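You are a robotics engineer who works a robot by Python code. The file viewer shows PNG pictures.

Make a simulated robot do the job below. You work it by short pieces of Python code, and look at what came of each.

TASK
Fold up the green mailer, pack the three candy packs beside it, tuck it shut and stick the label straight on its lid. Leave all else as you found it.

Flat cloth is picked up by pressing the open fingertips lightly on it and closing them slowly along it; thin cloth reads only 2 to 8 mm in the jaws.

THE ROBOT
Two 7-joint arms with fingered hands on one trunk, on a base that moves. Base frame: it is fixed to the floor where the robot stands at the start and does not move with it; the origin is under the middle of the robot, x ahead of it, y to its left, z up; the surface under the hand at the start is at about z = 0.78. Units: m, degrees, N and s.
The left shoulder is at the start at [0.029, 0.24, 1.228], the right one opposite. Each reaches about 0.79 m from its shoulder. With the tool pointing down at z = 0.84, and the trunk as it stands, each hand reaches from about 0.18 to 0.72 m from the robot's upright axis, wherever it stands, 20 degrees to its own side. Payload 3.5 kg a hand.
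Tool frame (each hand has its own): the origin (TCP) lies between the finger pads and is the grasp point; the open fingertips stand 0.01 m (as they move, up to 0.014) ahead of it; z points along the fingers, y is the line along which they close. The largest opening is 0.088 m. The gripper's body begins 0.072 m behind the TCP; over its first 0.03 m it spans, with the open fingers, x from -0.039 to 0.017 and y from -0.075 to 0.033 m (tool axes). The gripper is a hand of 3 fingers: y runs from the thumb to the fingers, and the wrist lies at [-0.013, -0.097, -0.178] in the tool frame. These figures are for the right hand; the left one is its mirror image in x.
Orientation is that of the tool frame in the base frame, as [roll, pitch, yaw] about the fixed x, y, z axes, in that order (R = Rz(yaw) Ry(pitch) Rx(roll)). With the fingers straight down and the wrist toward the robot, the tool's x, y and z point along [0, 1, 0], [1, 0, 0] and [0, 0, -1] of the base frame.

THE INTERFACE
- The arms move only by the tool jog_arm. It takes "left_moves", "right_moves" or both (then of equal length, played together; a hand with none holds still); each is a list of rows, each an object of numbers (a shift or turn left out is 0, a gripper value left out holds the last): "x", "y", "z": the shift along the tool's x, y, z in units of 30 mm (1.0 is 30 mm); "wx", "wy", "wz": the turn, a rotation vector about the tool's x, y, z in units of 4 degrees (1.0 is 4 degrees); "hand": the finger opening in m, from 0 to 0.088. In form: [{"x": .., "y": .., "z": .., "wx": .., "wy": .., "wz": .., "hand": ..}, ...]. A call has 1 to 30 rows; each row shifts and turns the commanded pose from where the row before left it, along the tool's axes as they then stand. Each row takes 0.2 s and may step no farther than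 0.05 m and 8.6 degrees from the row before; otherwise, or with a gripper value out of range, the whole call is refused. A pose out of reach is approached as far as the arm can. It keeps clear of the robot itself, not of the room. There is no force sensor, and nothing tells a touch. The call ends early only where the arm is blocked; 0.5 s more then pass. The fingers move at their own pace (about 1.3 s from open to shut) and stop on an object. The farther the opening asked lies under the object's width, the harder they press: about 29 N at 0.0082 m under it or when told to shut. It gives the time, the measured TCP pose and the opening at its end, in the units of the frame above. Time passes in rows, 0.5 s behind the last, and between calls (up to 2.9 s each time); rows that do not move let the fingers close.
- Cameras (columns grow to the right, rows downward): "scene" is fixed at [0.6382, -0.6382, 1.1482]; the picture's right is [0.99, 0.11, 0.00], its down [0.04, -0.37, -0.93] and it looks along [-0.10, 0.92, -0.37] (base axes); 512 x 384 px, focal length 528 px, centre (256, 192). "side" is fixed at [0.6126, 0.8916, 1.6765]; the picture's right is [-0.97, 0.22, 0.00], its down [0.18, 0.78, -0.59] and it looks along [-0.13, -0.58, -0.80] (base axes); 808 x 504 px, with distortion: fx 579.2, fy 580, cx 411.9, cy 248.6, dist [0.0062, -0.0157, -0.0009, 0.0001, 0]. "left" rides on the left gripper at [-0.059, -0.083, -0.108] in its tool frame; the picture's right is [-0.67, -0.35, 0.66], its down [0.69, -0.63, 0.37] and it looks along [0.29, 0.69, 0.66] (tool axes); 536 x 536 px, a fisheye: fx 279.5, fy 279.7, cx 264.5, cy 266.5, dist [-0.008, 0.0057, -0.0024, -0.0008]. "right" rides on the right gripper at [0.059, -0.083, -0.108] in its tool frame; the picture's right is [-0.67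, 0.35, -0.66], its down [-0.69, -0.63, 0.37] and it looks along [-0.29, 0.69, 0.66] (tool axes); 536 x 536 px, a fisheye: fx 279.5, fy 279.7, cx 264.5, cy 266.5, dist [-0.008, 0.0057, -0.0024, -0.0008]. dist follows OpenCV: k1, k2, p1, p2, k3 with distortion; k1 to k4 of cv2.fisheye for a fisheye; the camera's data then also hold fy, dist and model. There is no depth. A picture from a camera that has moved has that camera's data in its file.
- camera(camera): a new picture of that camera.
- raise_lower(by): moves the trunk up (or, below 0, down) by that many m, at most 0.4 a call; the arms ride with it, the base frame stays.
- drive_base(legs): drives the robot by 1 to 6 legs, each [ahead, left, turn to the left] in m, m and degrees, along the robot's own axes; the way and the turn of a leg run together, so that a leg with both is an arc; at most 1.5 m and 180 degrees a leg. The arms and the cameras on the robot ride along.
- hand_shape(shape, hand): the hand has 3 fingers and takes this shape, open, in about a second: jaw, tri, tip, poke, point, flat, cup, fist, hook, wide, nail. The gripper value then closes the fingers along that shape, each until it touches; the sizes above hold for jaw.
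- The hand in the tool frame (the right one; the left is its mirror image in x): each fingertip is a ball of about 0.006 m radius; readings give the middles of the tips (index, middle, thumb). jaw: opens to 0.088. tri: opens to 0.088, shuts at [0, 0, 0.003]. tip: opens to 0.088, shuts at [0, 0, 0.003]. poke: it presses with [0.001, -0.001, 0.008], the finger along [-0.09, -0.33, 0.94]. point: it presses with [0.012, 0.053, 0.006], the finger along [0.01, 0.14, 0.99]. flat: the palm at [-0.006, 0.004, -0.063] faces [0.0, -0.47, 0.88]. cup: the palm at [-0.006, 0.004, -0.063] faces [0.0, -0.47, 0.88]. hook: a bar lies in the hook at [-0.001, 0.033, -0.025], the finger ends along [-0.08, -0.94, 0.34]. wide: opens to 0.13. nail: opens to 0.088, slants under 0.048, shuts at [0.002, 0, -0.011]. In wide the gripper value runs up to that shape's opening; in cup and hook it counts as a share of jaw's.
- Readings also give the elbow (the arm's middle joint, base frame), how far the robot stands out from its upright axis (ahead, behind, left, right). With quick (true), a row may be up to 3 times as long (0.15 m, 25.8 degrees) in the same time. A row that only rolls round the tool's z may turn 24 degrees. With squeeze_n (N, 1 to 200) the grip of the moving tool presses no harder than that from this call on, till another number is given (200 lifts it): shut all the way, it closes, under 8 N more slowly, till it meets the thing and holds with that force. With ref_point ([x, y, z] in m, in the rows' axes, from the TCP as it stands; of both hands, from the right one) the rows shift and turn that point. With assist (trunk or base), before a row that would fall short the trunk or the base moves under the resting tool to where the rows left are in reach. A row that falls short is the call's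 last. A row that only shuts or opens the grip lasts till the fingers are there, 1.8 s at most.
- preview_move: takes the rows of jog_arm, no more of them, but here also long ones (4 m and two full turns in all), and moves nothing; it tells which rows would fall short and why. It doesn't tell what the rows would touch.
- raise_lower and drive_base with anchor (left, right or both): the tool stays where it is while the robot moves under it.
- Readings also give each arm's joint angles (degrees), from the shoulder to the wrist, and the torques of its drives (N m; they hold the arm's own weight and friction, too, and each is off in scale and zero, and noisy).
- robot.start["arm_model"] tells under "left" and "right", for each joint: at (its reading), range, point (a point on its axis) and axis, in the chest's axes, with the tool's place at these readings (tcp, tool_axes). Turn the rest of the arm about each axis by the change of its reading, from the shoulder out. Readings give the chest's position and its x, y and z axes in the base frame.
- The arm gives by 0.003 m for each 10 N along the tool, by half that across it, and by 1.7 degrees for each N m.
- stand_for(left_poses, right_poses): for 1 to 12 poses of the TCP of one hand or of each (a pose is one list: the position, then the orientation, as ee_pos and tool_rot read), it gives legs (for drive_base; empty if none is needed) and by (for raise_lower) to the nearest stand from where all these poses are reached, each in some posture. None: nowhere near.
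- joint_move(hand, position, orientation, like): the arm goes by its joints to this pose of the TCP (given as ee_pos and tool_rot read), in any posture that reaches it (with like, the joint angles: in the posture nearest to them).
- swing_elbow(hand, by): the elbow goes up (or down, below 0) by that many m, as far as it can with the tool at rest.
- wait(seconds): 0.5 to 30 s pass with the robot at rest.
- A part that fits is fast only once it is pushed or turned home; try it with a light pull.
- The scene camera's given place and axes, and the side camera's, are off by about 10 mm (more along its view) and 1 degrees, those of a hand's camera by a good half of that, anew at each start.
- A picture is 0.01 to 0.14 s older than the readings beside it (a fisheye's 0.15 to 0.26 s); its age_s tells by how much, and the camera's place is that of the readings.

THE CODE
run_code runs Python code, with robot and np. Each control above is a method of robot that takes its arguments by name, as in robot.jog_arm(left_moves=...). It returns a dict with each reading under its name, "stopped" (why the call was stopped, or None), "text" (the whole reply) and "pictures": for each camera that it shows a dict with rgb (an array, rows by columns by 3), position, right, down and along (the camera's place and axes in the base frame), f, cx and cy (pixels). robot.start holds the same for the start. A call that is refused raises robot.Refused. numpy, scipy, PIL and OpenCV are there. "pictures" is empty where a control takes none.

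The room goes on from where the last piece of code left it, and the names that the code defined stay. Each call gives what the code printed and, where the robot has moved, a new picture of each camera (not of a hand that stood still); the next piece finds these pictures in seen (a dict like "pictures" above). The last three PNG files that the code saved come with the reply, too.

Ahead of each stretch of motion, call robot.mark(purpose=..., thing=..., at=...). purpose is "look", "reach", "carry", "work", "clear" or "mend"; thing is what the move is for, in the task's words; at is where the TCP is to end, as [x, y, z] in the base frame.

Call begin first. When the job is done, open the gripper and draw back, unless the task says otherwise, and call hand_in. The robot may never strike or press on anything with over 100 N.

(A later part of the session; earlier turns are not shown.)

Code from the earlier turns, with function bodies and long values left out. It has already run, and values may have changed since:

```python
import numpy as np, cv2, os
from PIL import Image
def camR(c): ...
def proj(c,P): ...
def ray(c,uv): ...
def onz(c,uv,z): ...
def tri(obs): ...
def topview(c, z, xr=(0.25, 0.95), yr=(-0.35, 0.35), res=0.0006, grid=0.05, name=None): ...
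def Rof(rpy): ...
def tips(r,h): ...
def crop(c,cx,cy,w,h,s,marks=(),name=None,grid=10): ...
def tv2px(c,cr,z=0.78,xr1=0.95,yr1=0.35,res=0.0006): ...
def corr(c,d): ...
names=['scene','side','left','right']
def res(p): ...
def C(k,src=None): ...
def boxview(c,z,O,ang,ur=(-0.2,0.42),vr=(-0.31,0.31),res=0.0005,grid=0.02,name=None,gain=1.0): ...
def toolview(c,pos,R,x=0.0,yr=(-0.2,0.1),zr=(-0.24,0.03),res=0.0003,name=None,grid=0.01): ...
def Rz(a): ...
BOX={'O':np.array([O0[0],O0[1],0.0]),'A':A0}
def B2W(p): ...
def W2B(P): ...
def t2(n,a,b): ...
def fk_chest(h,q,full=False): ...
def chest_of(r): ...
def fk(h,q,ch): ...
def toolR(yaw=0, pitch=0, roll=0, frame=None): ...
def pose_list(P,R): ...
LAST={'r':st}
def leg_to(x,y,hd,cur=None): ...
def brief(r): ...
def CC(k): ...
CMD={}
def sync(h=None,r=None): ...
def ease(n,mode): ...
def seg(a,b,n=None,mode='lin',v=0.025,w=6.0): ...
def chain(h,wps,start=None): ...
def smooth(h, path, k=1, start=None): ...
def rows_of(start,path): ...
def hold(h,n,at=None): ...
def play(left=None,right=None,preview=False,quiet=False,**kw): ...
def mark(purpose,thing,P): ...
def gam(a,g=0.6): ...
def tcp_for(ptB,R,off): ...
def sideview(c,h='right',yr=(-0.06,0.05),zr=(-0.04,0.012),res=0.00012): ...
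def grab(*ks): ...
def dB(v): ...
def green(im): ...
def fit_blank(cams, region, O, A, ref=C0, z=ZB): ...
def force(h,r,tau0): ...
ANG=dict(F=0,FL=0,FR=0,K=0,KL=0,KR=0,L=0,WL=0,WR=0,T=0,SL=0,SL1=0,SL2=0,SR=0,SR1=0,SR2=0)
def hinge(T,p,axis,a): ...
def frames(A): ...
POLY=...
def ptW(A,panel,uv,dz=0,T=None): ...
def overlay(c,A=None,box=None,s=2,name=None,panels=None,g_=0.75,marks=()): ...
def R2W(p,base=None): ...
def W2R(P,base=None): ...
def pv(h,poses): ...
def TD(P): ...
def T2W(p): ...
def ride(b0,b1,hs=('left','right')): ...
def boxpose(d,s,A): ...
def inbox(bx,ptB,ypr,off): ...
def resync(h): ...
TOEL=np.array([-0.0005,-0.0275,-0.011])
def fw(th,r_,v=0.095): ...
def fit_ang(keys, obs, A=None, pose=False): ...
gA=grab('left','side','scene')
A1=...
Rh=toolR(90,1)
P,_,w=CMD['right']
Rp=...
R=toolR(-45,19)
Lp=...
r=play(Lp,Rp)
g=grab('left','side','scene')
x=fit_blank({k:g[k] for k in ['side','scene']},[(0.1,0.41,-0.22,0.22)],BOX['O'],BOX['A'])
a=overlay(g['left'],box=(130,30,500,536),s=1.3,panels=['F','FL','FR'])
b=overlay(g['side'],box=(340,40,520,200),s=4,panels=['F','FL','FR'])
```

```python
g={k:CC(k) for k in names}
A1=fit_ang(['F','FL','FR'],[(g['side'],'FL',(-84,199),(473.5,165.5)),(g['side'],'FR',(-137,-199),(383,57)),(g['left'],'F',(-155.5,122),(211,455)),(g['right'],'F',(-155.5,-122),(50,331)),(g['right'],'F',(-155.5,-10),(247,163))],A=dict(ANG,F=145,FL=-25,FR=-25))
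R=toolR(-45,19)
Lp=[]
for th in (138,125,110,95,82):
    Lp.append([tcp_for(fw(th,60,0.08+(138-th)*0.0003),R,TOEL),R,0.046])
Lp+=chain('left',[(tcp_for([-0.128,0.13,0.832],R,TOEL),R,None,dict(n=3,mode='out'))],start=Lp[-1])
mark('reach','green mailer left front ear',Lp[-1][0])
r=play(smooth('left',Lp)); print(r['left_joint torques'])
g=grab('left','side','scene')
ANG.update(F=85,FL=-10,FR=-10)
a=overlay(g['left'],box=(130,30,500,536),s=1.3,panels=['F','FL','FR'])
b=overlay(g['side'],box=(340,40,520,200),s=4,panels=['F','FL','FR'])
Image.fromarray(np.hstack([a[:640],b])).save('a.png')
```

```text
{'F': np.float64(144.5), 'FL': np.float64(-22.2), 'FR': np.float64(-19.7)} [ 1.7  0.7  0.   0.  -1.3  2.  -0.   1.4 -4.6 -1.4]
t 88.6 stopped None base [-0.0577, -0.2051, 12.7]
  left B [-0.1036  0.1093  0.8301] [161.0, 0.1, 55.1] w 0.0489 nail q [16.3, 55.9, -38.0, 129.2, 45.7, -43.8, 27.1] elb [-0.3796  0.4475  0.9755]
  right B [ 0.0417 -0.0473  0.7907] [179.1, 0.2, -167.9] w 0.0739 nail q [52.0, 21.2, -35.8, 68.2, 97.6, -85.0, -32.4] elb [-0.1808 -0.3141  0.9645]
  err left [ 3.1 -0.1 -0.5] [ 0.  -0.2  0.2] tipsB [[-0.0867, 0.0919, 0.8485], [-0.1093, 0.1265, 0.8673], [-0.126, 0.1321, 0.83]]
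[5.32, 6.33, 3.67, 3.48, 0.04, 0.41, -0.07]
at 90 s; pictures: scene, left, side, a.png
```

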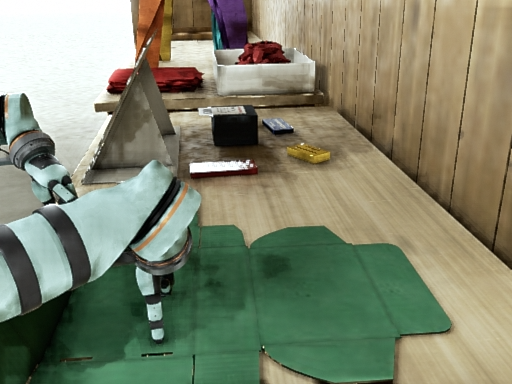

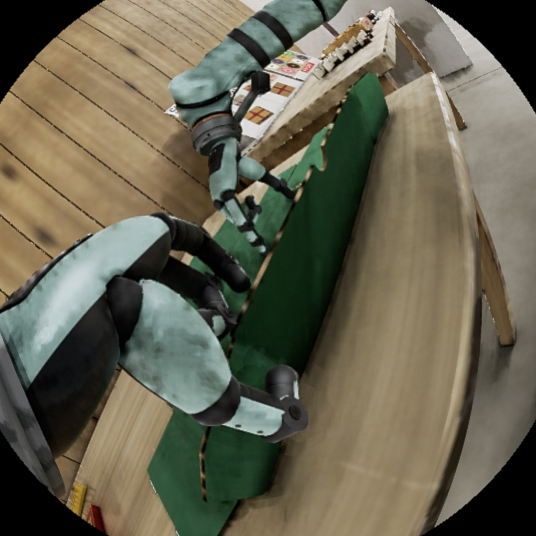

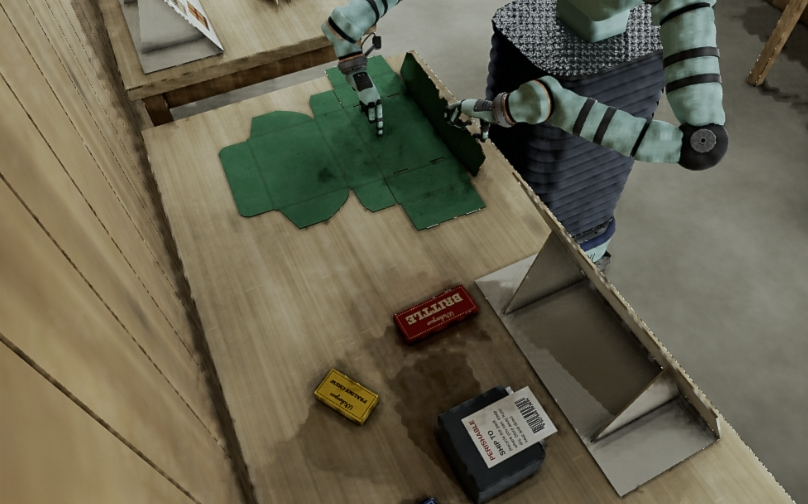

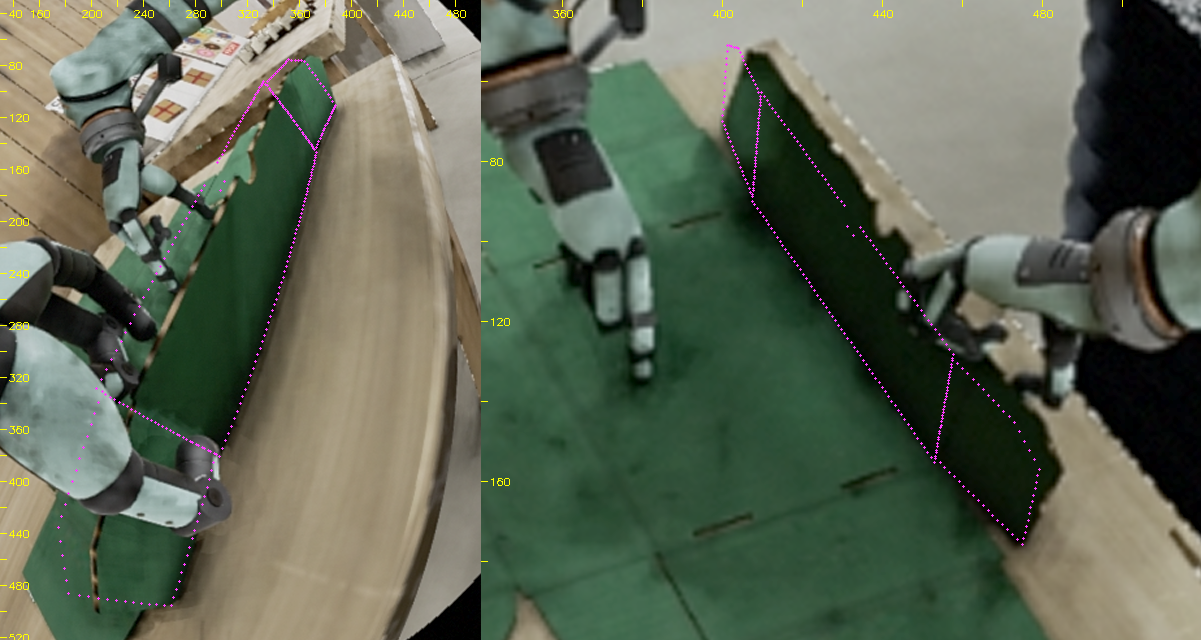

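```python
THo=np.array([-0.0003,-0.0498,0.001])
R=toolR(-45,28)
Lp=chain('left',[(CMD['left'][0]+dB([0.012,0.003,0.012]),toolR(-45,23),0.05,dict(n=2)),(tcp_for([-0.125,0.172,0.824],R,THo),R,0.088,dict(n=4,mode='out'))])
Lp+=hold('left',1,Lp[-1])
mark('reach','green mailer left front ear',Lp[-1][0])
r=play(smooth('left',Lp)); print(r['left_joint torques'])
g=grab('left','side','scene')
ANG.update(F=80,FL=-5,FR=-5)
a=overlay(g['left'],box=(130,30,500,536),s=1.3,panels=['F','FL','FR'])
b=overlay(g['side'],box=(340,40,520,200),s=4,panels=['F','FL','FR'])
Image.fromarray(np.hstack([a[:640],b])).save('a.png')
```

```text
t 93.0 stopped None base [-0.0577, -0.2051, 12.7]
  left B [-0.0934  0.1427  0.8475] [152.0, 0.5, 54.8] w 0.0882 nail q [12.0, 64.0, -35.1, 127.0, 46.2, -22.7, 17.8] elb [-0.3989  0.4718  1.0071]
  right B [ 0.0419 -0.0473  0.7908] [179.1, 0.3, -168.0] w 0.074 nail q [51.9, 21.2, -35.8, 68.2, 97.5, -84.9, -32.4] elb [-0.1808 -0.3141  0.9645]
  err left [ 0.6  1.2 -0.8] [ 0.  -0.7  0.3] tipsB [[-0.0621, 0.1104, 0.8697], [-0.1028, 0.1641, 0.8817], [-0.1243, 0.1739, 0.8227]]
[4.76, 6.72, 4.39, 3.24, -0.01, 0.37, 0.01]
at 95 s; pictures: scene, left, side, a.png
```

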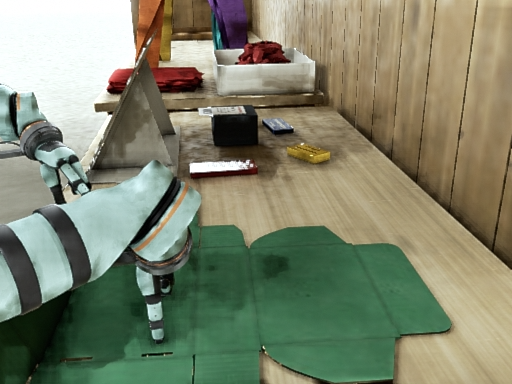

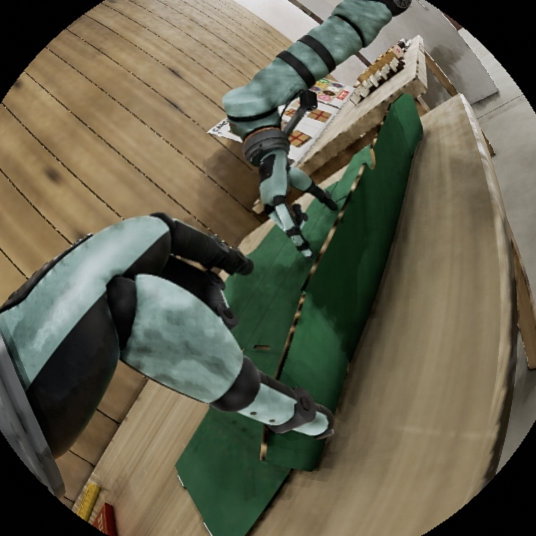

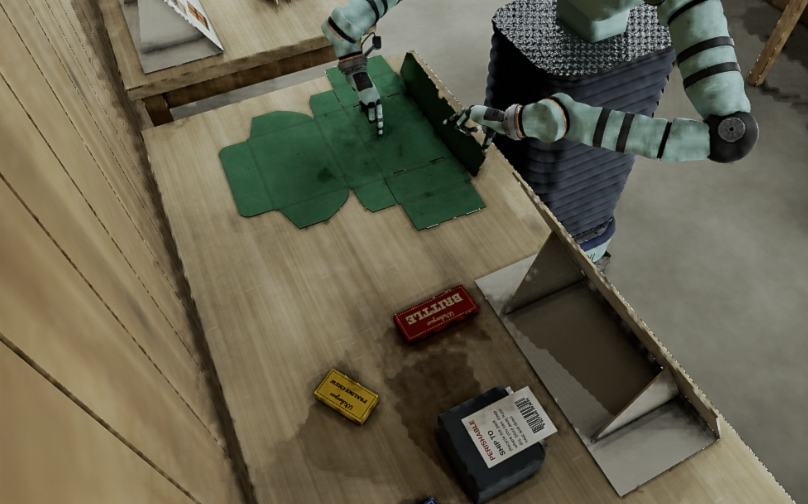

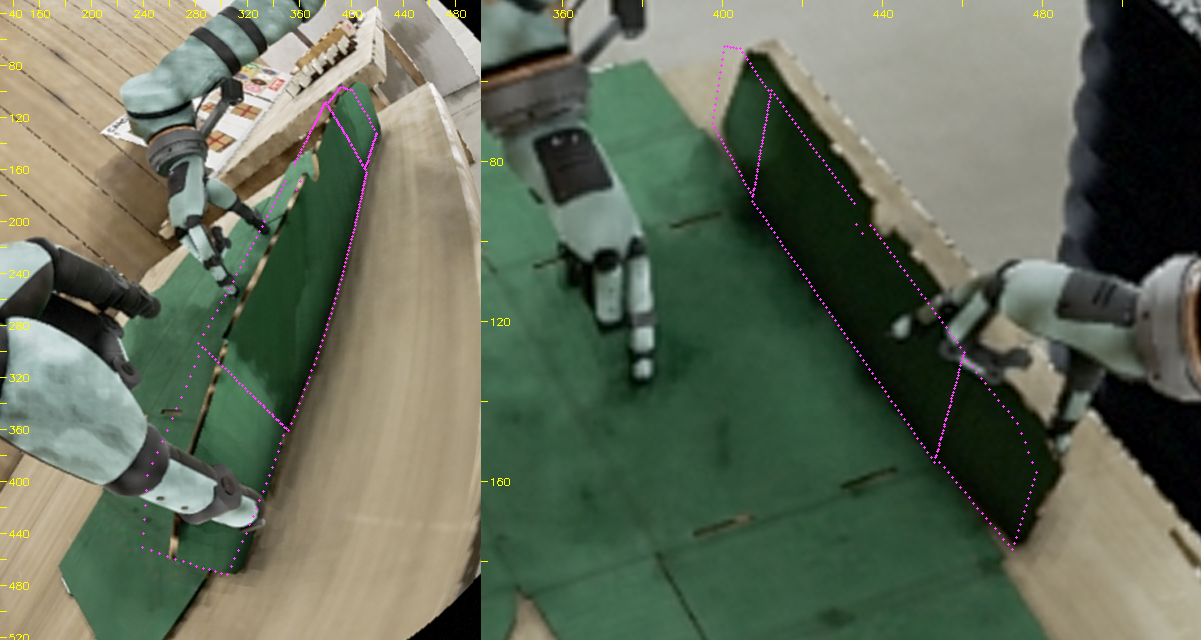

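```python
ANG.update(F=70,FL=-10,FR=-10)
def hand_spheres(h,shape,w):
    # rough model, right hand in mm; returns names, centres (m, tool), radii
    S=[]
    def link(n,a,b,ra,rb,k=4):
        for t in np.linspace(0,1,k): S.append((n,np.array(a)*(1-t)+np.array(b)*t,ra*(1-t)+rb*t))
    f=np.clip(w/0.088,0,1.5)
    def mix(o,c): return np.array(c,float)+(np.array(o,float)-np.array(c,float))*f
    if shape=='nail' and w<0.06:
        y=w*500+6; th=[(0,-y,-11),(0,-y-17.5,-14.5),(2,-38,-42),(4,-25,-65)]; ix=[(0,y-1,-10),(2,y+12,-14),(5,46,-35),(9,28,-66)]
    else:
        th=[mix((0,-50,1),(0,-7,3)),mix((0,-45,-14),(0,-18,-9)),mix((2,-36,-42),(2,-25,-38)),(4,-25,-65)]
        ix=[mix((5,49,2),(5,6,3)),mix((6,47,-11),(6,14,-8)),mix((8,44,-35),(8,27,-27)),(10,28,-66)]
    md=[(-8,-3,-39),(-9,3,-22),(-10,27,-22),(-12,26,-63)] if shape=='nail' else [mix((-9,50,3),(-9,6,3)),mix((-10,51,-10),(-10,15,-7)),mix((-11,48,-32),(-11,29,-25)),(-12,26,-63)]
    for n,c,rr in (('thumb',th,(6.5,7,9,13)),('index',ix,(5.7,6,7,8)),('middle',md,(5.7,6,7,8))):
        for i in range(3): link(n+str(i),c[i],c[i+1],rr[i],rr[i+1])
    for x_ in (-11,8): link('palm',(x_,14,-72),(x_,-45,-98),13,15,5)
    ax=np.array([0,0.602,0.799]); e1=np.array([1,0,0]); e2=np.cross(ax,e1)
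    for a in np.arange(0,360,40): S.append(('flange',np.array([-13,-62,-118])+27*(np.cos(np.radians(a))*e1+np.sin(np.radians(a))*e2),14))
    S.append(('wrist',np.array([-13,-80,-148]),40)); S.append(('wrist',np.array([-13,-97,-178]),46)); S.append(('cam',np.array([62,-88,-113]),21)); S.append(('cam',np.array([40,-85,-130]),10))
    Cn=np.array([s[1] for s in S])/1000.; 
    if h=='left': Cn[:,0]*=-1
    return np.array([s[0] for s in S]),Cn,np.array([s[2] for s in S])/1000.
from matplotlib.path import Path as _P if False else None
```

```text
Traceback (most recent call last):
  File "code40", line 25
    from matplotlib.path import Path as _P if False else None
                                           ^^
SyntaxError: invalid syntax
at 95 s; pictures: none, as the robot has not moved
```

```python
ANG.update(F=70,FL=-10,FR=-10)
def hand_spheres(h,shape,w):
    S=[]
    def link(n,a,b,ra,rb,k=4):
        for t in np.linspace(0,1,k): S.append((n,np.array(a)*(1-t)+np.array(b)*t,ra*(1-t)+rb*t))
    f=np.clip(w/0.088,0,1.5)
    def mix(o,c): return np.array(c,float)+(np.array(o,float)-np.array(c,float))*f
    if shape=='nail' and w<0.06:
        y=w*500+6; th=[(0,-y,-11),(0,-y-17.5,-14.5),(2,-38,-42),(4,-25,-65)]; ix=[(0,y-1,-10),(2,y+12,-14),(5,46,-35),(9,28,-66)]
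    else:
        th=[mix((0,-50,1),(0,-7,3)),mix((0,-45,-14),(0,-18,-9)),mix((2,-36,-42),(2,-25,-38)),(4,-25,-65)]
        ix=[mix((5,49,2),(5,6,3)),mix((6,47,-11),(6,14,-8)),mix((8,44,-35),(8,27,-27)),(10,28,-66)]
    md=[(-8,-3,-39),(-9,3,-22),(-10,27,-22),(-12,26,-63)] if shape=='nail' else [mix((-9,50,3),(-9,6,3)),mix((-10,51,-10),(-10,15,-7)),mix((-11,48,-32),(-11,29,-25)),(-12,26,-63)]
    for n,c,rr in (('thumb',th,(6.5,7,9,13)),('index',ix,(5.7,6,7,8)),('middle',md,(5.7,6,7,8))):
        for i in range(3): link(n+str(i),c[i],c[i+1],rr[i],rr[i+1])
    for x_ in (-11,8): link('palm',(x_,14,-72),(x_,-45,-98),13,15,5)
    ax=np.array([0,0.602,0.799]); e1=np.array([1,0,0]); e2=np.cross(ax,e1)
    for a in np.arange(0,360,40): S.append(('flange',np.array([-13,-62,-118])+27*(np.cos(np.radians(a))*e1+np.sin(np.radians(a))*e2),14))
    S.append(('wrist',np.array([-13,-80,-148]),40)); S.append(('wrist',np.array([-13,-97,-178]),46)); S.append(('cam',np.array([62,-88,-113]),21)); S.append(('cam',np.array([40,-85,-130]),10))
    Cn=np.array([s[1] for s in S],float)/1000.
    if h=='left': Cn[:,0]*=-1
    return np.array([s[0] for s in S]),Cn,np.array([s[2] for s in S])/1000.
def poly_dist(pl,q):
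    # distance in the plane from points q to polygon pl (0 inside)
    a=np.array(pl,float); b=np.roll(a,-1,0); d=b-a
    t=np.clip(((q[:,None]-a)*d).sum(-1)/(d*d).sum(-1),0,1); e=np.linalg.norm(q[:,None]-(a+t[...,None]*d),axis=-1).min(1)
    c=((a[:,1]>q[:,None,1])!=(b[:,1]>q[:,None,1]))&(q[:,None,0]<a[:,0]+(q[:,None,1]-a[:,1])*d[:,0]/np.where(d[:,1]==0,1e-9,d[:,1]))
    return np.where(c.sum(1)%2==1,0,e)
def clear(h,shape,pose,A,other=None,lim=8,T=None,ret=False):
    n,Cn,rr=hand_spheres(h,shape,pose[2]); W=pose[0]+Cn@pose[1].T; Bc=W2B(W); T=T or frames(A); out={}
    for k,pl in POLY.items():
        q=(np.c_[Bc,np.ones(len(Bc))]@np.linalg.inv(T[k]).T)[:,:3]*1000
        d=np.hypot(poly_dist(pl,q[:,:2]),np.maximum(np.abs(q[:,2])-1.5,0))-rr*1000; i=d.argmin(); out[k]=(n[i],d[i])
    d=(W[:,2]-rr-0.7803)*1000; t=TD(W); d=np.where((t[:,0]>0.212-rr)&(t[:,1]>-0.432-rr),d,99); i=d.argmin(); out['table']=(n[i],d[i])
    if other is not None:
        n2,C2,r2=hand_spheres(other[0],other[1],other[2][2]); W2=other[2][0]+C2@other[2][1].T
        D=(np.linalg.norm(W[:,None]-W2,axis=-1)-rr[:,None]-r2)*1000; i,j=np.unravel_index(D.argmin(),D.shape); out['other']=(n[i]+'/'+n2[j],D[i,j])
    if ret: return out
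    return ' '.join(f'{k}:{v[0]}={v[1]:.0f}' for k,v in out.items() if v[1]<(lim if k!='other' else 30))
def touch(h,shape,w,R,off,A,panel,uv,side=-1,rad=8.0,part='thumb'):
    # TCP such that the tip (tool offset off) lies on that face of the panel at uv; backs off if the shaft would cut the panel
    T=frames(A); P=ptW(A,panel,uv,dz=side*rad,T=T)-R@off; nW=Rz(BOX['A'])@T[panel][:3,2]*side
    n,Cn,rr=hand_spheres(h,shape,w); m=np.array([s.startswith(part) for s in n]); Ti=np.linalg.inv(T[panel])
    for it in range(60):
        q=(np.c_[W2B(P+Cn[m]@R.T),np.ones(m.sum())]@Ti.T)[:,:3]*1000
        pd=poly_dist(POLY[panel],q[:,:2]); d=np.hypot(pd,np.maximum(side*q[:,2]-1.5,0))-rr[m]*1000
        if d.min()>-0.3: break
        P=P+nW*0.0005
    return [P,R,w]
def ear_path(h,panel,wall,s,R,us,sched,shape='nail',rr=58):
    out=[]
    for a,F_ in sched:
        A=dict(ANG); A[panel]=a; A[wall]=F_
        p=touch(h,shape,0.088,R,THo,A,panel,(us,s*(122+rr))); out.append(p)
        o='right' if h=='left' else 'left'
        print(a,F_,W2B(p[0]+R@THo),clear(h,shape,p,A,(o,LAST['r'][o+'_shape'],CMD[o]),lim=6))
    return out
R=toolR(-45,26)
sched=[(-10,72),(5,80),(20,85),(35,87),(50,87),(65,85),(80,81),(95,77),(110,73),(124,70),(136,67),(146,65),(152,64)]
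Ep=ear_path('left','FL','F',1,R,-119,sched)
```

```text
-10 72 [-0.1159  0.1766  0.8104] FL:thumb1=-0
5 80 [-0.0929  0.1807  0.8183] FL:thumb1=-0
20 85 [-0.072   0.1792  0.8207] FL:thumb0=0
35 87 [-0.0563  0.1741  0.8211] FL:thumb0=0
50 87 [-0.0438  0.1654  0.8218] FL:thumb0=0
65 85 [-0.0353  0.1538  0.8239] FL:thumb0=0
80 81 [-0.0319  0.14    0.8281] FL:thumb0=0
95 77 [-0.0326  0.1249  0.832 ] FL:thumb0=0
110 73 [-0.0374  0.1097  0.8349] FL:thumb0=0
124 70 [-0.0446  0.0962  0.8355] FL:thumb0=0
136 67 [-0.0535  0.0858  0.8348] FL:thumb0=0
146 65 [-0.0617  0.0784  0.8327] FL:thumb0=0
152 64 [-0.0668  0.0745  0.831 ] FL:thumb0=0
at 95 s; pictures: none, as the robot has not moved
```

```python
resync('left')
Ep[0][0]=Ep[0][0]+[0,0,0.008]; Ep[1][0]=Ep[1][0]+[0,0,0.003]
Lp=Ep+hold('left',1,Ep[-1])
mark('work','green mailer left front ear',Lp[-1][0])
r=play(Lp); print(r['left_joint torques'])
g=grab('left','side','right')
ANG.update(F=64,FL=150,FR=-10)
a=overlay(g['right'],box=(100,0,420,300),s=2.1,panels=['F','FL','FR'])
b=overlay(g['side'],box=(360,40,520,200),s=4,panels=['F','FL','FR'])
Image.fromarray(np.hstack([a[:630],b[:630]])).save('a.png')
```

```text
t 98.8 stopped None base [-0.0577, -0.2051, 12.7]
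  left B [-0.033   0.0451  0.854 ] [153.9, -0.3, 55.7] w 0.0822 nail q [27.8, 42.8, -41.2, 118.9, 40.9, -44.4, 29.4] elb [-0.3218  0.3927  0.9433]
  right B [ 0.0421 -0.0477  0.7906] [178.9, 0.3, -167.8] w 0.0722 nail q [51.9, 21.2, -35.8, 68.2, 97.7, -85.0, -32.6] elb [-0.1808 -0.3141  0.9645]
  err left [2.2 1.6 0.3] [-0.1  0.4 -0.1] tipsB [[-0.0015, 0.0137, 0.8735], [-0.0423, 0.0652, 0.889], [-0.0654, 0.0759, 0.8313]]
[7.5, 4.35, 4.03, 3.72, 0.06, 0.52, 0.0]
at 100 s; pictures: scene, left, side, a.png
```

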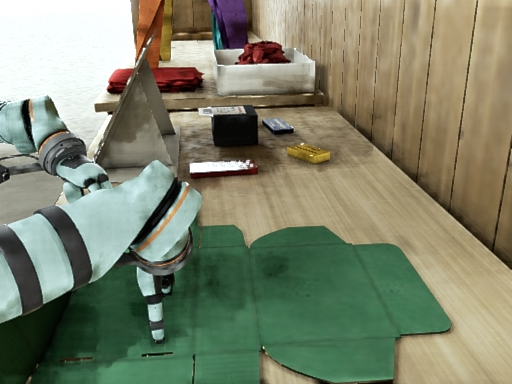

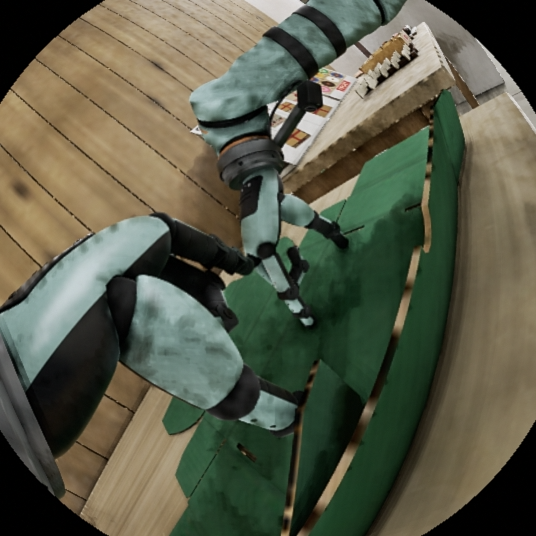

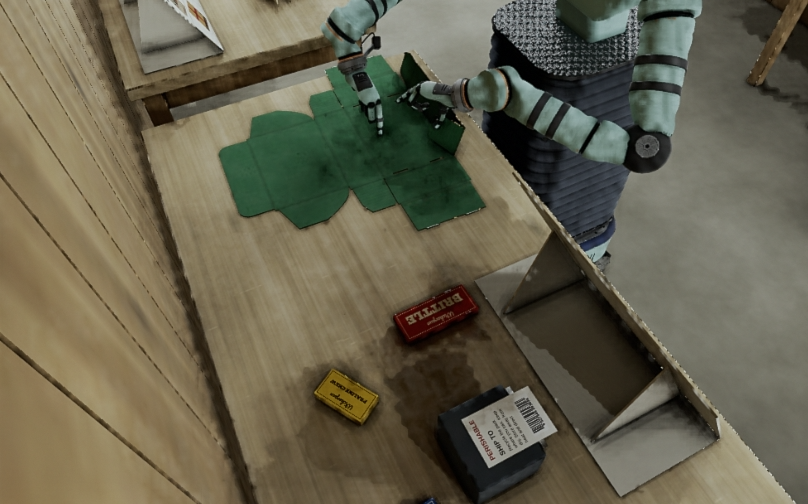

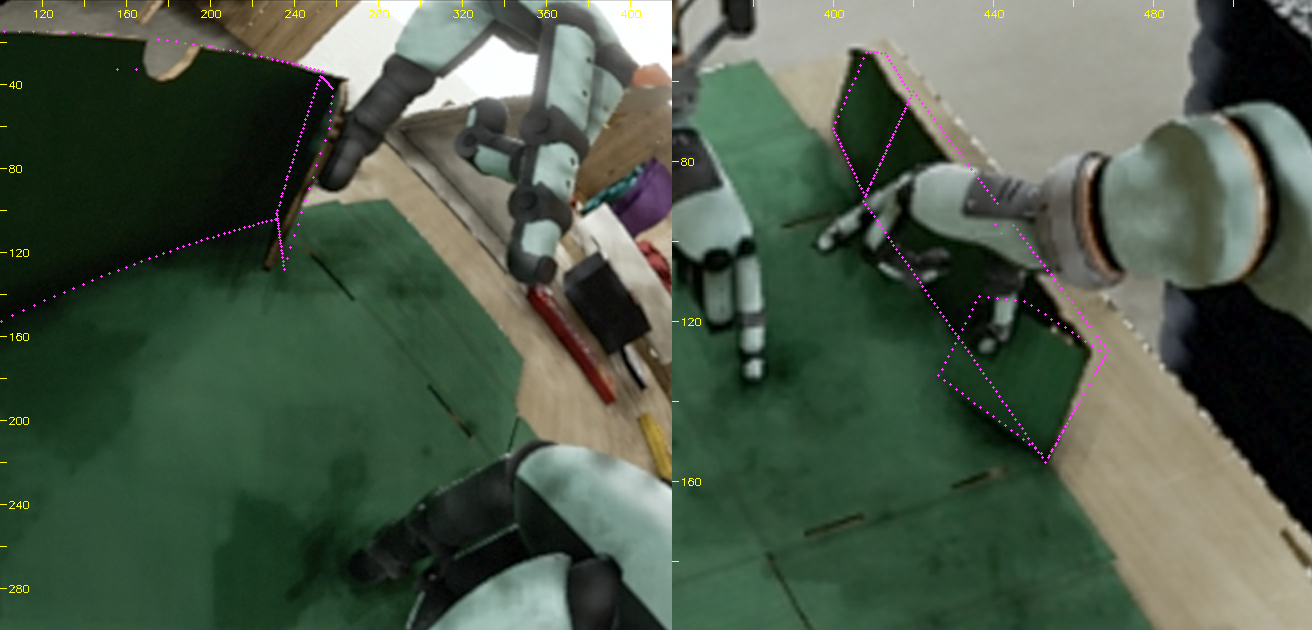

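```python
R=toolR(-45,26)
Lp=smooth('left',chain('left',[(tcp_for([-0.048,0.094,0.845],R,THo),R,None,dict(n=2)),(tcp_for([-0.045,0.108,0.882],R,THo),R,None,dict(n=3)),(B2W([-0.085,0.045,0.895]),toolR(0,0),None,dict(n=8))]))
mark('reach','green mailer front wall',B2W([-0.081,0.04,0.838]))
r=play(Lp,quiet=True)
r=robot.hand_shape(shape='jaw',hand='left'); brief(r); resync('left')
g=grab('left','side','right')
ANG.update(F=73,FL=90,FR=-10)
a=overlay(g['right'],box=(100,0,420,300),s=2.1,panels=['F','FL','FR'])
b=overlay(g['side'],box=(360,40,520,200),s=4,panels=['F','FL','FR'])
Image.fromarray(np.hstack([a[:630],b[:630]])).save('a.png')
```

```text
t 105.5 stopped None base [-0.0577, -0.2051, 12.7]
  left B [-0.0824  0.0429  0.8941] [179.9, -0.2, 100.6] w 0.0821 jaw q [33.2, 14.7, -37.5, 128.3, 59.3, -145.8, 105.2] elb [-0.2829  0.2565  0.8961]
  right B [ 0.0424 -0.048   0.7899] [179.0, 0.2, -167.2] w 0.0734 nail q [52.1, 21.1, -35.8, 68.0, 97.9, -85.2, -33.0] elb [-0.1781 -0.3153  0.9666]
at 107 s; pictures: scene, left, side, a.png
```

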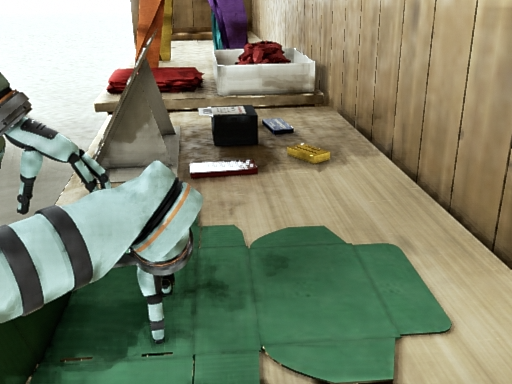

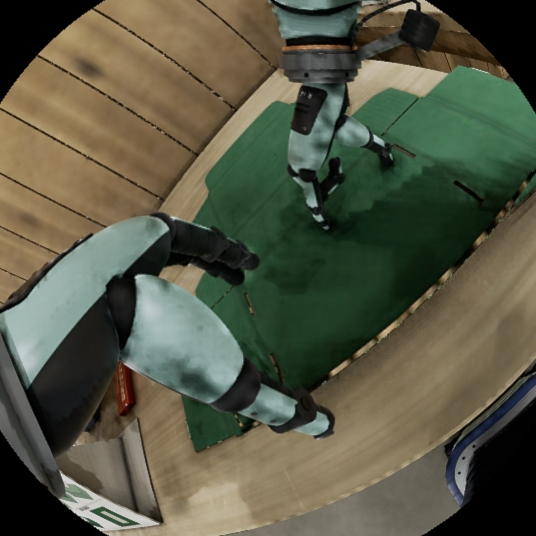

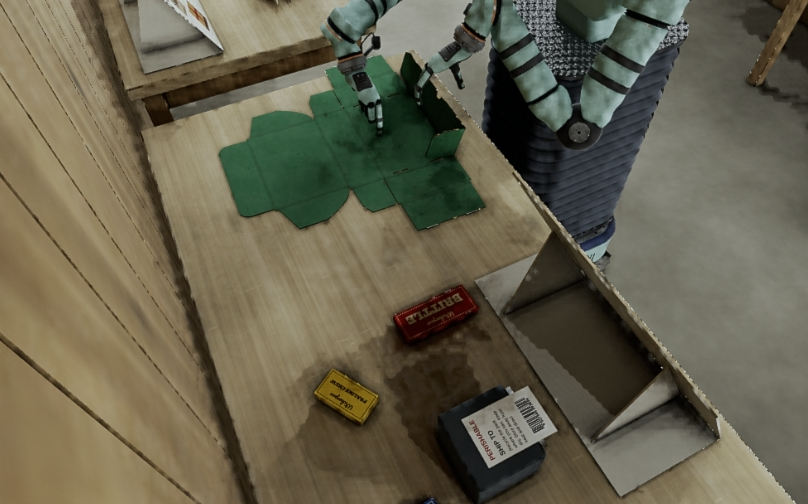

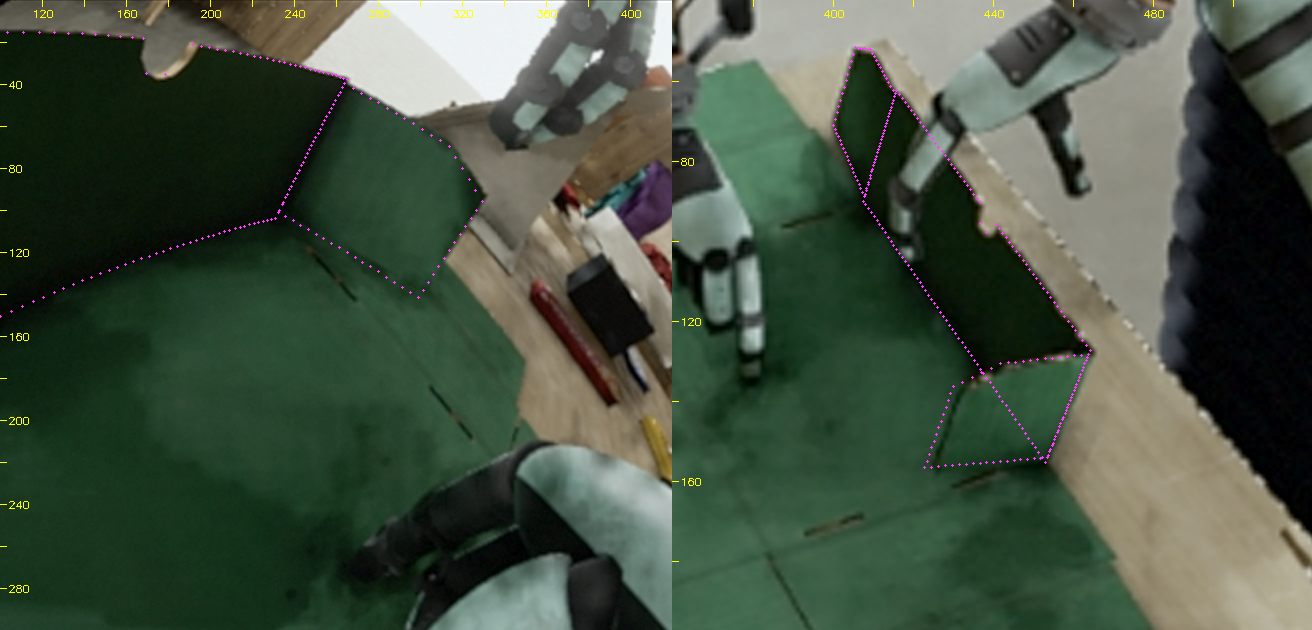

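```python
ANG.update(F=73,FL=89,FR=-10)
Rl=toolR(0,15); Pp=ptW(ANG,'F',(-81-56,35))
Lp=smooth('left',chain('left',[(Pp-Rl@np.array([0,0,0.035]),Rl,0.05,dict(n=4)),(Pp,Rl,0.035,dict(n=3,mode='out'))]))
Lp+=[[Pp,Rl,0.0]]
mark('reach','green mailer front wall',Pp)
r=play(Lp,squeeze_n=20)
R=toolR(50,26)
sched=[(-10,73),(5,73),(20,73),(35,73),(50,73),(65,73),(80,73),(95,73),(110,73),(124,73),(136,73),(147,73),(156,73)]
Ep=ear_path('right','FR','F',-1,R,-121,sched)
```

```text
t 112.2 stopped None base [-0.0576, -0.2051, 12.7]
  left B [-0.0968  0.035   0.8358] [164.7, -0.1, 100.6] w 0.0 jaw q [33.5, 28.8, -62.3, 128.9, 25.8, -118.5, 110.7] elb [-0.2904  0.3211  0.9101]
  right B [ 0.0428 -0.0478  0.7899] [179.0, 0.2, -167.4] w 0.0723 nail q [52.0, 21.2, -35.7, 68.0, 97.9, -85.1, -33.0] elb [-0.1781 -0.3153  0.9666]
  err left [0.6 0.  0.4] [-0.3  0.2 -0.2] tipsB [[-0.0939, 0.03, 0.8331], [-0.0931, 0.0451, 0.8337], [-0.1038, 0.0346, 0.8324]]
-10 73 [-0.1155 -0.1767  0.8131] FR:thumb1=0
5 73 [-0.1007 -0.181   0.8176] FR:thumb1=0
20 73 [-0.085  -0.1808  0.8224] FR:thumb1=-0
35 73 [-0.0699 -0.1761  0.827 ] FR:thumb1=0
50 73 [-0.0564 -0.1669  0.8312] FR:thumb1=-0
65 73 [-0.0461 -0.1547  0.8343] FR:thumb1=0
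80 73 [-0.0394 -0.14    0.8363] FR:thumb0=0
95 73 [-0.0368 -0.1249  0.8371] FR:thumb0=-0
110 73 [-0.038  -0.1097  0.8368] FR:thumb0=-0
124 73 [-0.0424 -0.0962  0.8354] FR:thumb0=-0
136 73 [-0.0487 -0.0858  0.8335] FR:thumb0=-0
147 73 [-0.0557 -0.078   0.8314] FR:thumb0=0
156 73 [-0.0627 -0.0725  0.8292] FR:thumb0=0
at 112 s; pictures: scene, left, side
```

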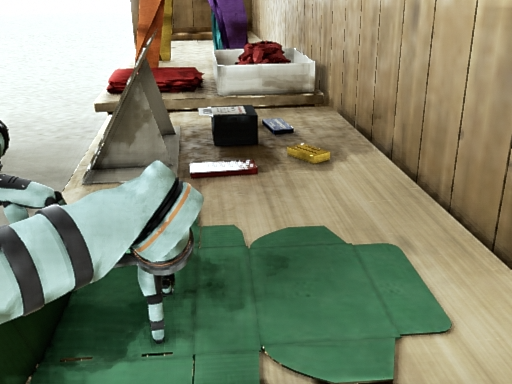

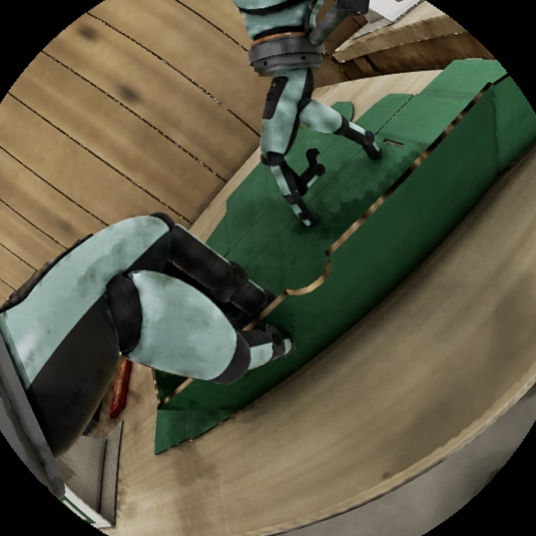

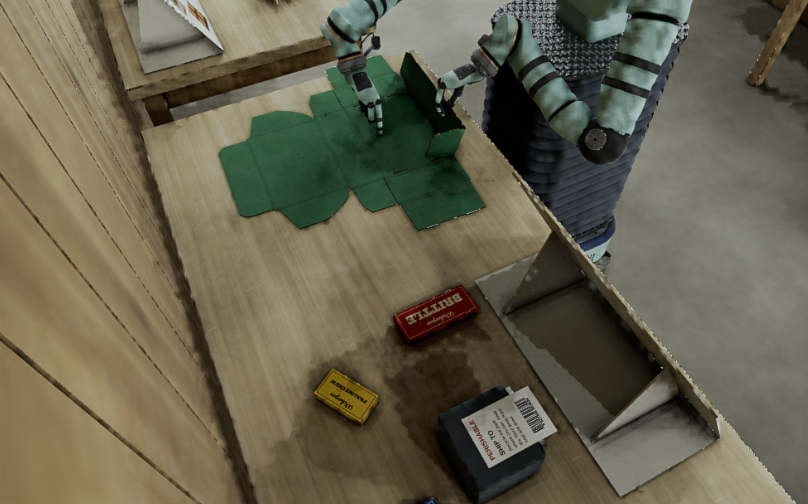

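```python
P,Rh,w=CMD['right']
Rp=chain('right',[(P+[0,0,0.03],Rh,None,dict(n=2)),(tcp_for([-0.06,-0.17,0.882],R,THo),toolR(62,20),None,dict(n=7)),(tcp_for([-0.13,-0.182,0.872],R,THo),R,None,dict(n=3)),(tcp_for([-0.128,-0.179,0.826],R,THo),R,None,dict(n=3))])
Rp=smooth('right',Rp)
for p in Rp[::2]: print(clear('right','nail',p,ANG,('left','jaw',CMD['left'])),end=' | ')
Ep[0][0]=Ep[0][0]+[0,0,0.008]; Ep[1][0]=Ep[1][0]+[0,0,0.004]
mark('reach','green mailer right front ear',Rp[-1][0])
r=play(hold('left',1),Rp,squeeze_n=200)
mark('work','green mailer right front ear',Ep[-1][0])
r=play(right=Ep+hold('right',1,Ep[-1]))
g=grab('left','side','scene')
x=fit_blank({k:g[k] for k in ['side','scene']},[(0.1,0.41,-0.22,0.22)],BOX['O'],BOX['A']); print(x,TD([x[0],x[1],0]),W2B([x[0],x[1],0]))
BOX['O']=np.array([x[0],x[1],0]); BOX['A']=x[2]
ANG.update(FR=156)
a=overlay(g['left'],box=(200,60,520,360),s=2.1,panels=['F','FL','FR'])
b=overlay(g['side'],box=(340,30,500,190),s=4,panels=['F','FL','FR'])
Image.fromarray(np.hstack([a[:630],b[:630]])).save('a.png')
```

```text
B:thumb0=5 table:thumb0=8 |  |  |  |  |  |  |  | t 117.5 stopped None base [-0.0577, -0.2051, 12.7]
  left B [-0.0982  0.035   0.8367] [164.8, -0.2, 100.6] w 0.0 jaw q [33.4, 28.9, -62.4, 129.1, 25.8, -118.5, 110.6] elb [-0.2909  0.3225  0.9094]
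  right B [-0.0958 -0.145   0.8461] [154.3, 0.1, 150.3] w 0.0878 nail q [-0.9, 32.0, -15.0, 130.4, 62.7, -57.2, -3.7] elb [-0.43   -0.4271  0.8913]
  err left [-0.9 -0.   1.3] [-0.2  0.2 -0.1] tipsB [[-0.0953, 0.03, 0.834], [-0.0945, 0.0451, 0.8347], [-0.1052, 0.0345, 0.8334]]
  err right [ 4.  -0.2 -2.6] [ 0.3 -0.1  0. ] tipsB [[-0.0663, -0.1097, 0.8659], [-0.1025, -0.165, 0.8808], [-0.1239, -0.1794, 0.824]]
t 120.7 stopped None base [-0.0577, -0.2051, 12.7]
  left B [-0.098   0.0352  0.8381] [164.8, -0.2, 100.7] w 0.0 jaw q [33.2, 28.7, -62.0, 129.3, 26.0, -119.2, 110.7] elb [-0.2937  0.3176  0.9105]
  right B [-0.0309 -0.0371  0.8498] [154.3, 0.2, 150.2] w 0.082 nail q [16.9, 16.6, -24.8, 116.5, 48.6, -63.4, 6.2] elb [-0.3401 -0.3335  0.8688]
  err right [ 3.5  1.3 -2.1] [ 0.3 -0.3  0.1] tipsB [[-0.0015, -0.0018, 0.8696], [-0.0377, -0.057, 0.8846], [-0.0591, -0.0714, 0.8277]]
[ 0.3644  0.1225 -9.272 ] [0.3826 0.0374 0.    ] [-0.009   0.2106  0.    ]
at 121 s; pictures: scene, right, side, a.png
```

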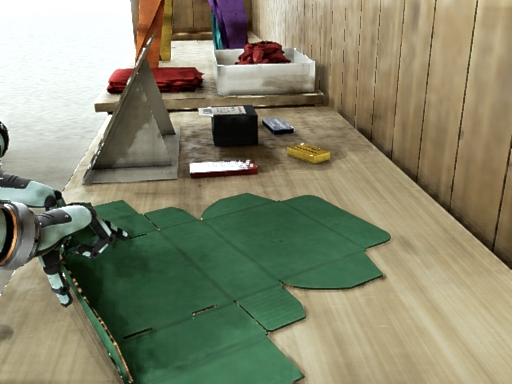

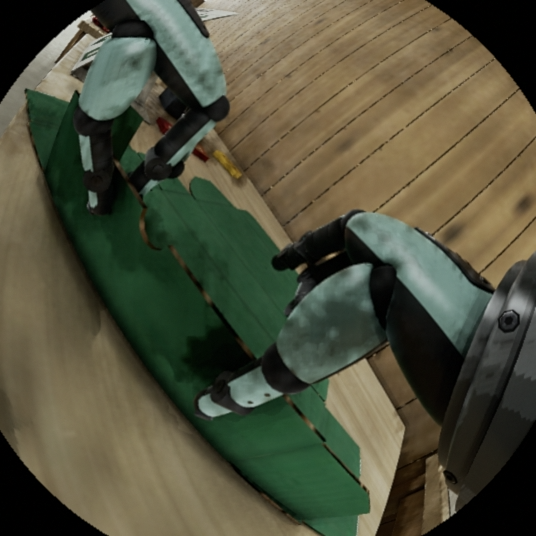

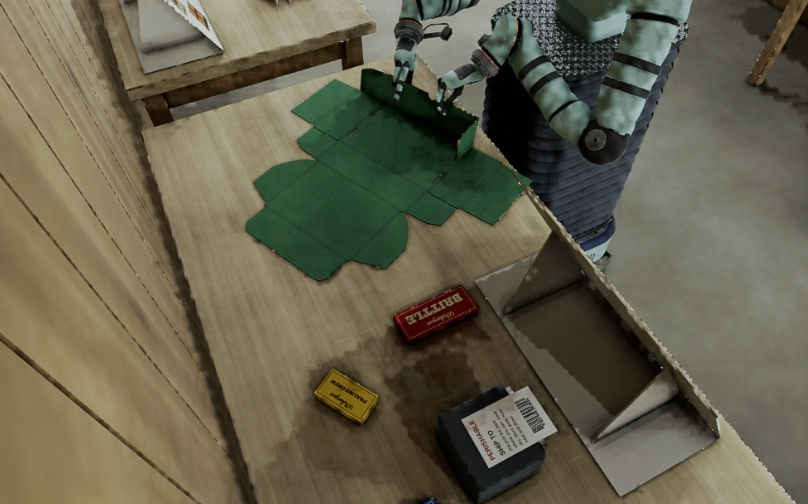

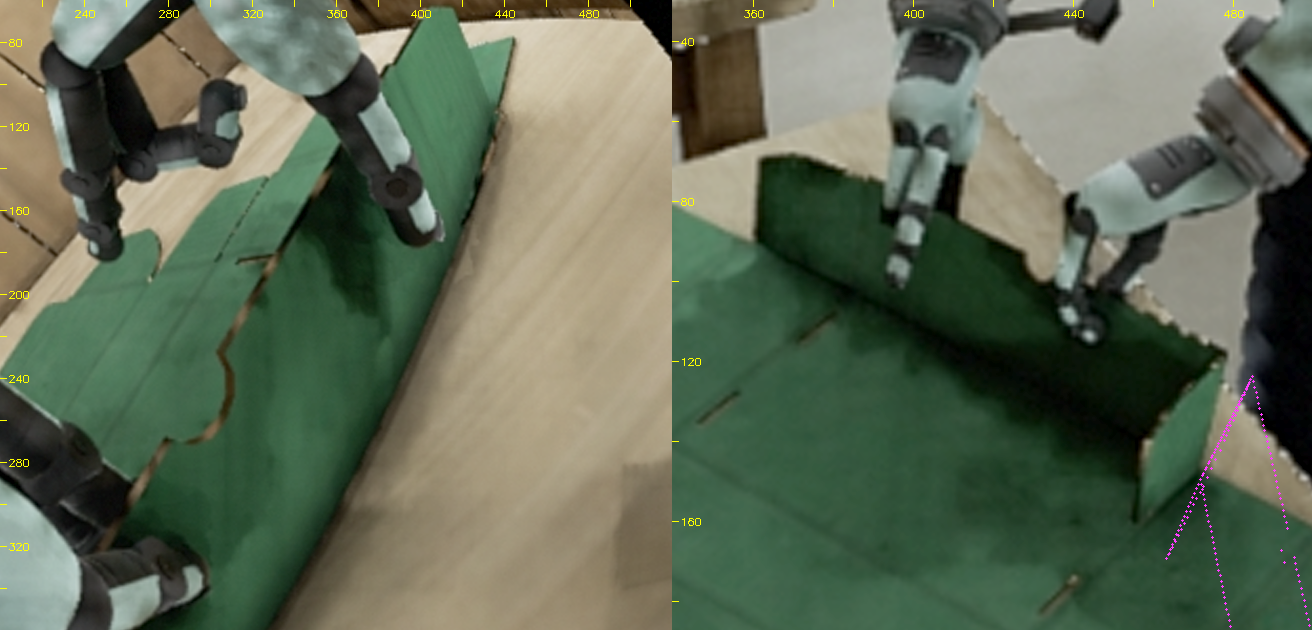

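```python
g={k:CC(k) for k in ['side','scene','right']}
piv=np.array(LAST['r']['left_ee_pos']); Ag=39.0; Og=piv-Rz(Ag)@np.array([-0.097,0.035,0]); Og[2]=0
x=fit_blank({k:g[k] for k in ['side','scene']},[(0.1,0.41,-0.22,0.22)],Og,Ag); print(x,TD([x[0],x[1],0]))
BOX['O']=np.array([x[0],x[1],0]); BOX['A']=x[2]
ANG.update(F=73,FR=0,FL=89)
a=overlay(g['side'],box=(230,40,560,300),s=2.6)
b=overlay(g['scene'],box=(0,170,330,384),s=2.6)
Image.fromarray(np.vstack([a,b])).save('a.png')
r=LAST['r']; print(W2B(r['left_ee_pos']),W2B(tips(r,'right')))
for p_,uv in (('SL2',(-75,279)),('SL2',(76,279)),('SR2',(-75,-279)),('WL',(286,180)),('WR',(228,-180)),('B',(-81,125))): print(p_,uv,TD(ptW(ANG,p_,uv)))
```

```text
[ 0.4036 -0.0381 38.1587] [ 0.3847 -0.1279  0.    ]
[-0.092   0.0368  0.8381] [[-0.0238 -0.0409  0.8696]
 [-0.0816 -0.0729  0.8846]
 [-0.1072 -0.0757  0.8277]]
SL2 (-75, 279) [0.1982 0.0927 0.7818]
SL2 (76, 279) [0.3349 0.1569 0.7818]
SR2 (-75, -279) [ 0.4354 -0.4123  0.7818]
WL (286, 180) [0.567  0.1566 0.7818]
WR (228, -180) [ 0.6676 -0.1939  0.7818]
B (-81, 125) [ 0.2582 -0.0492  0.7818]
at 121 s; pictures: a.png
```

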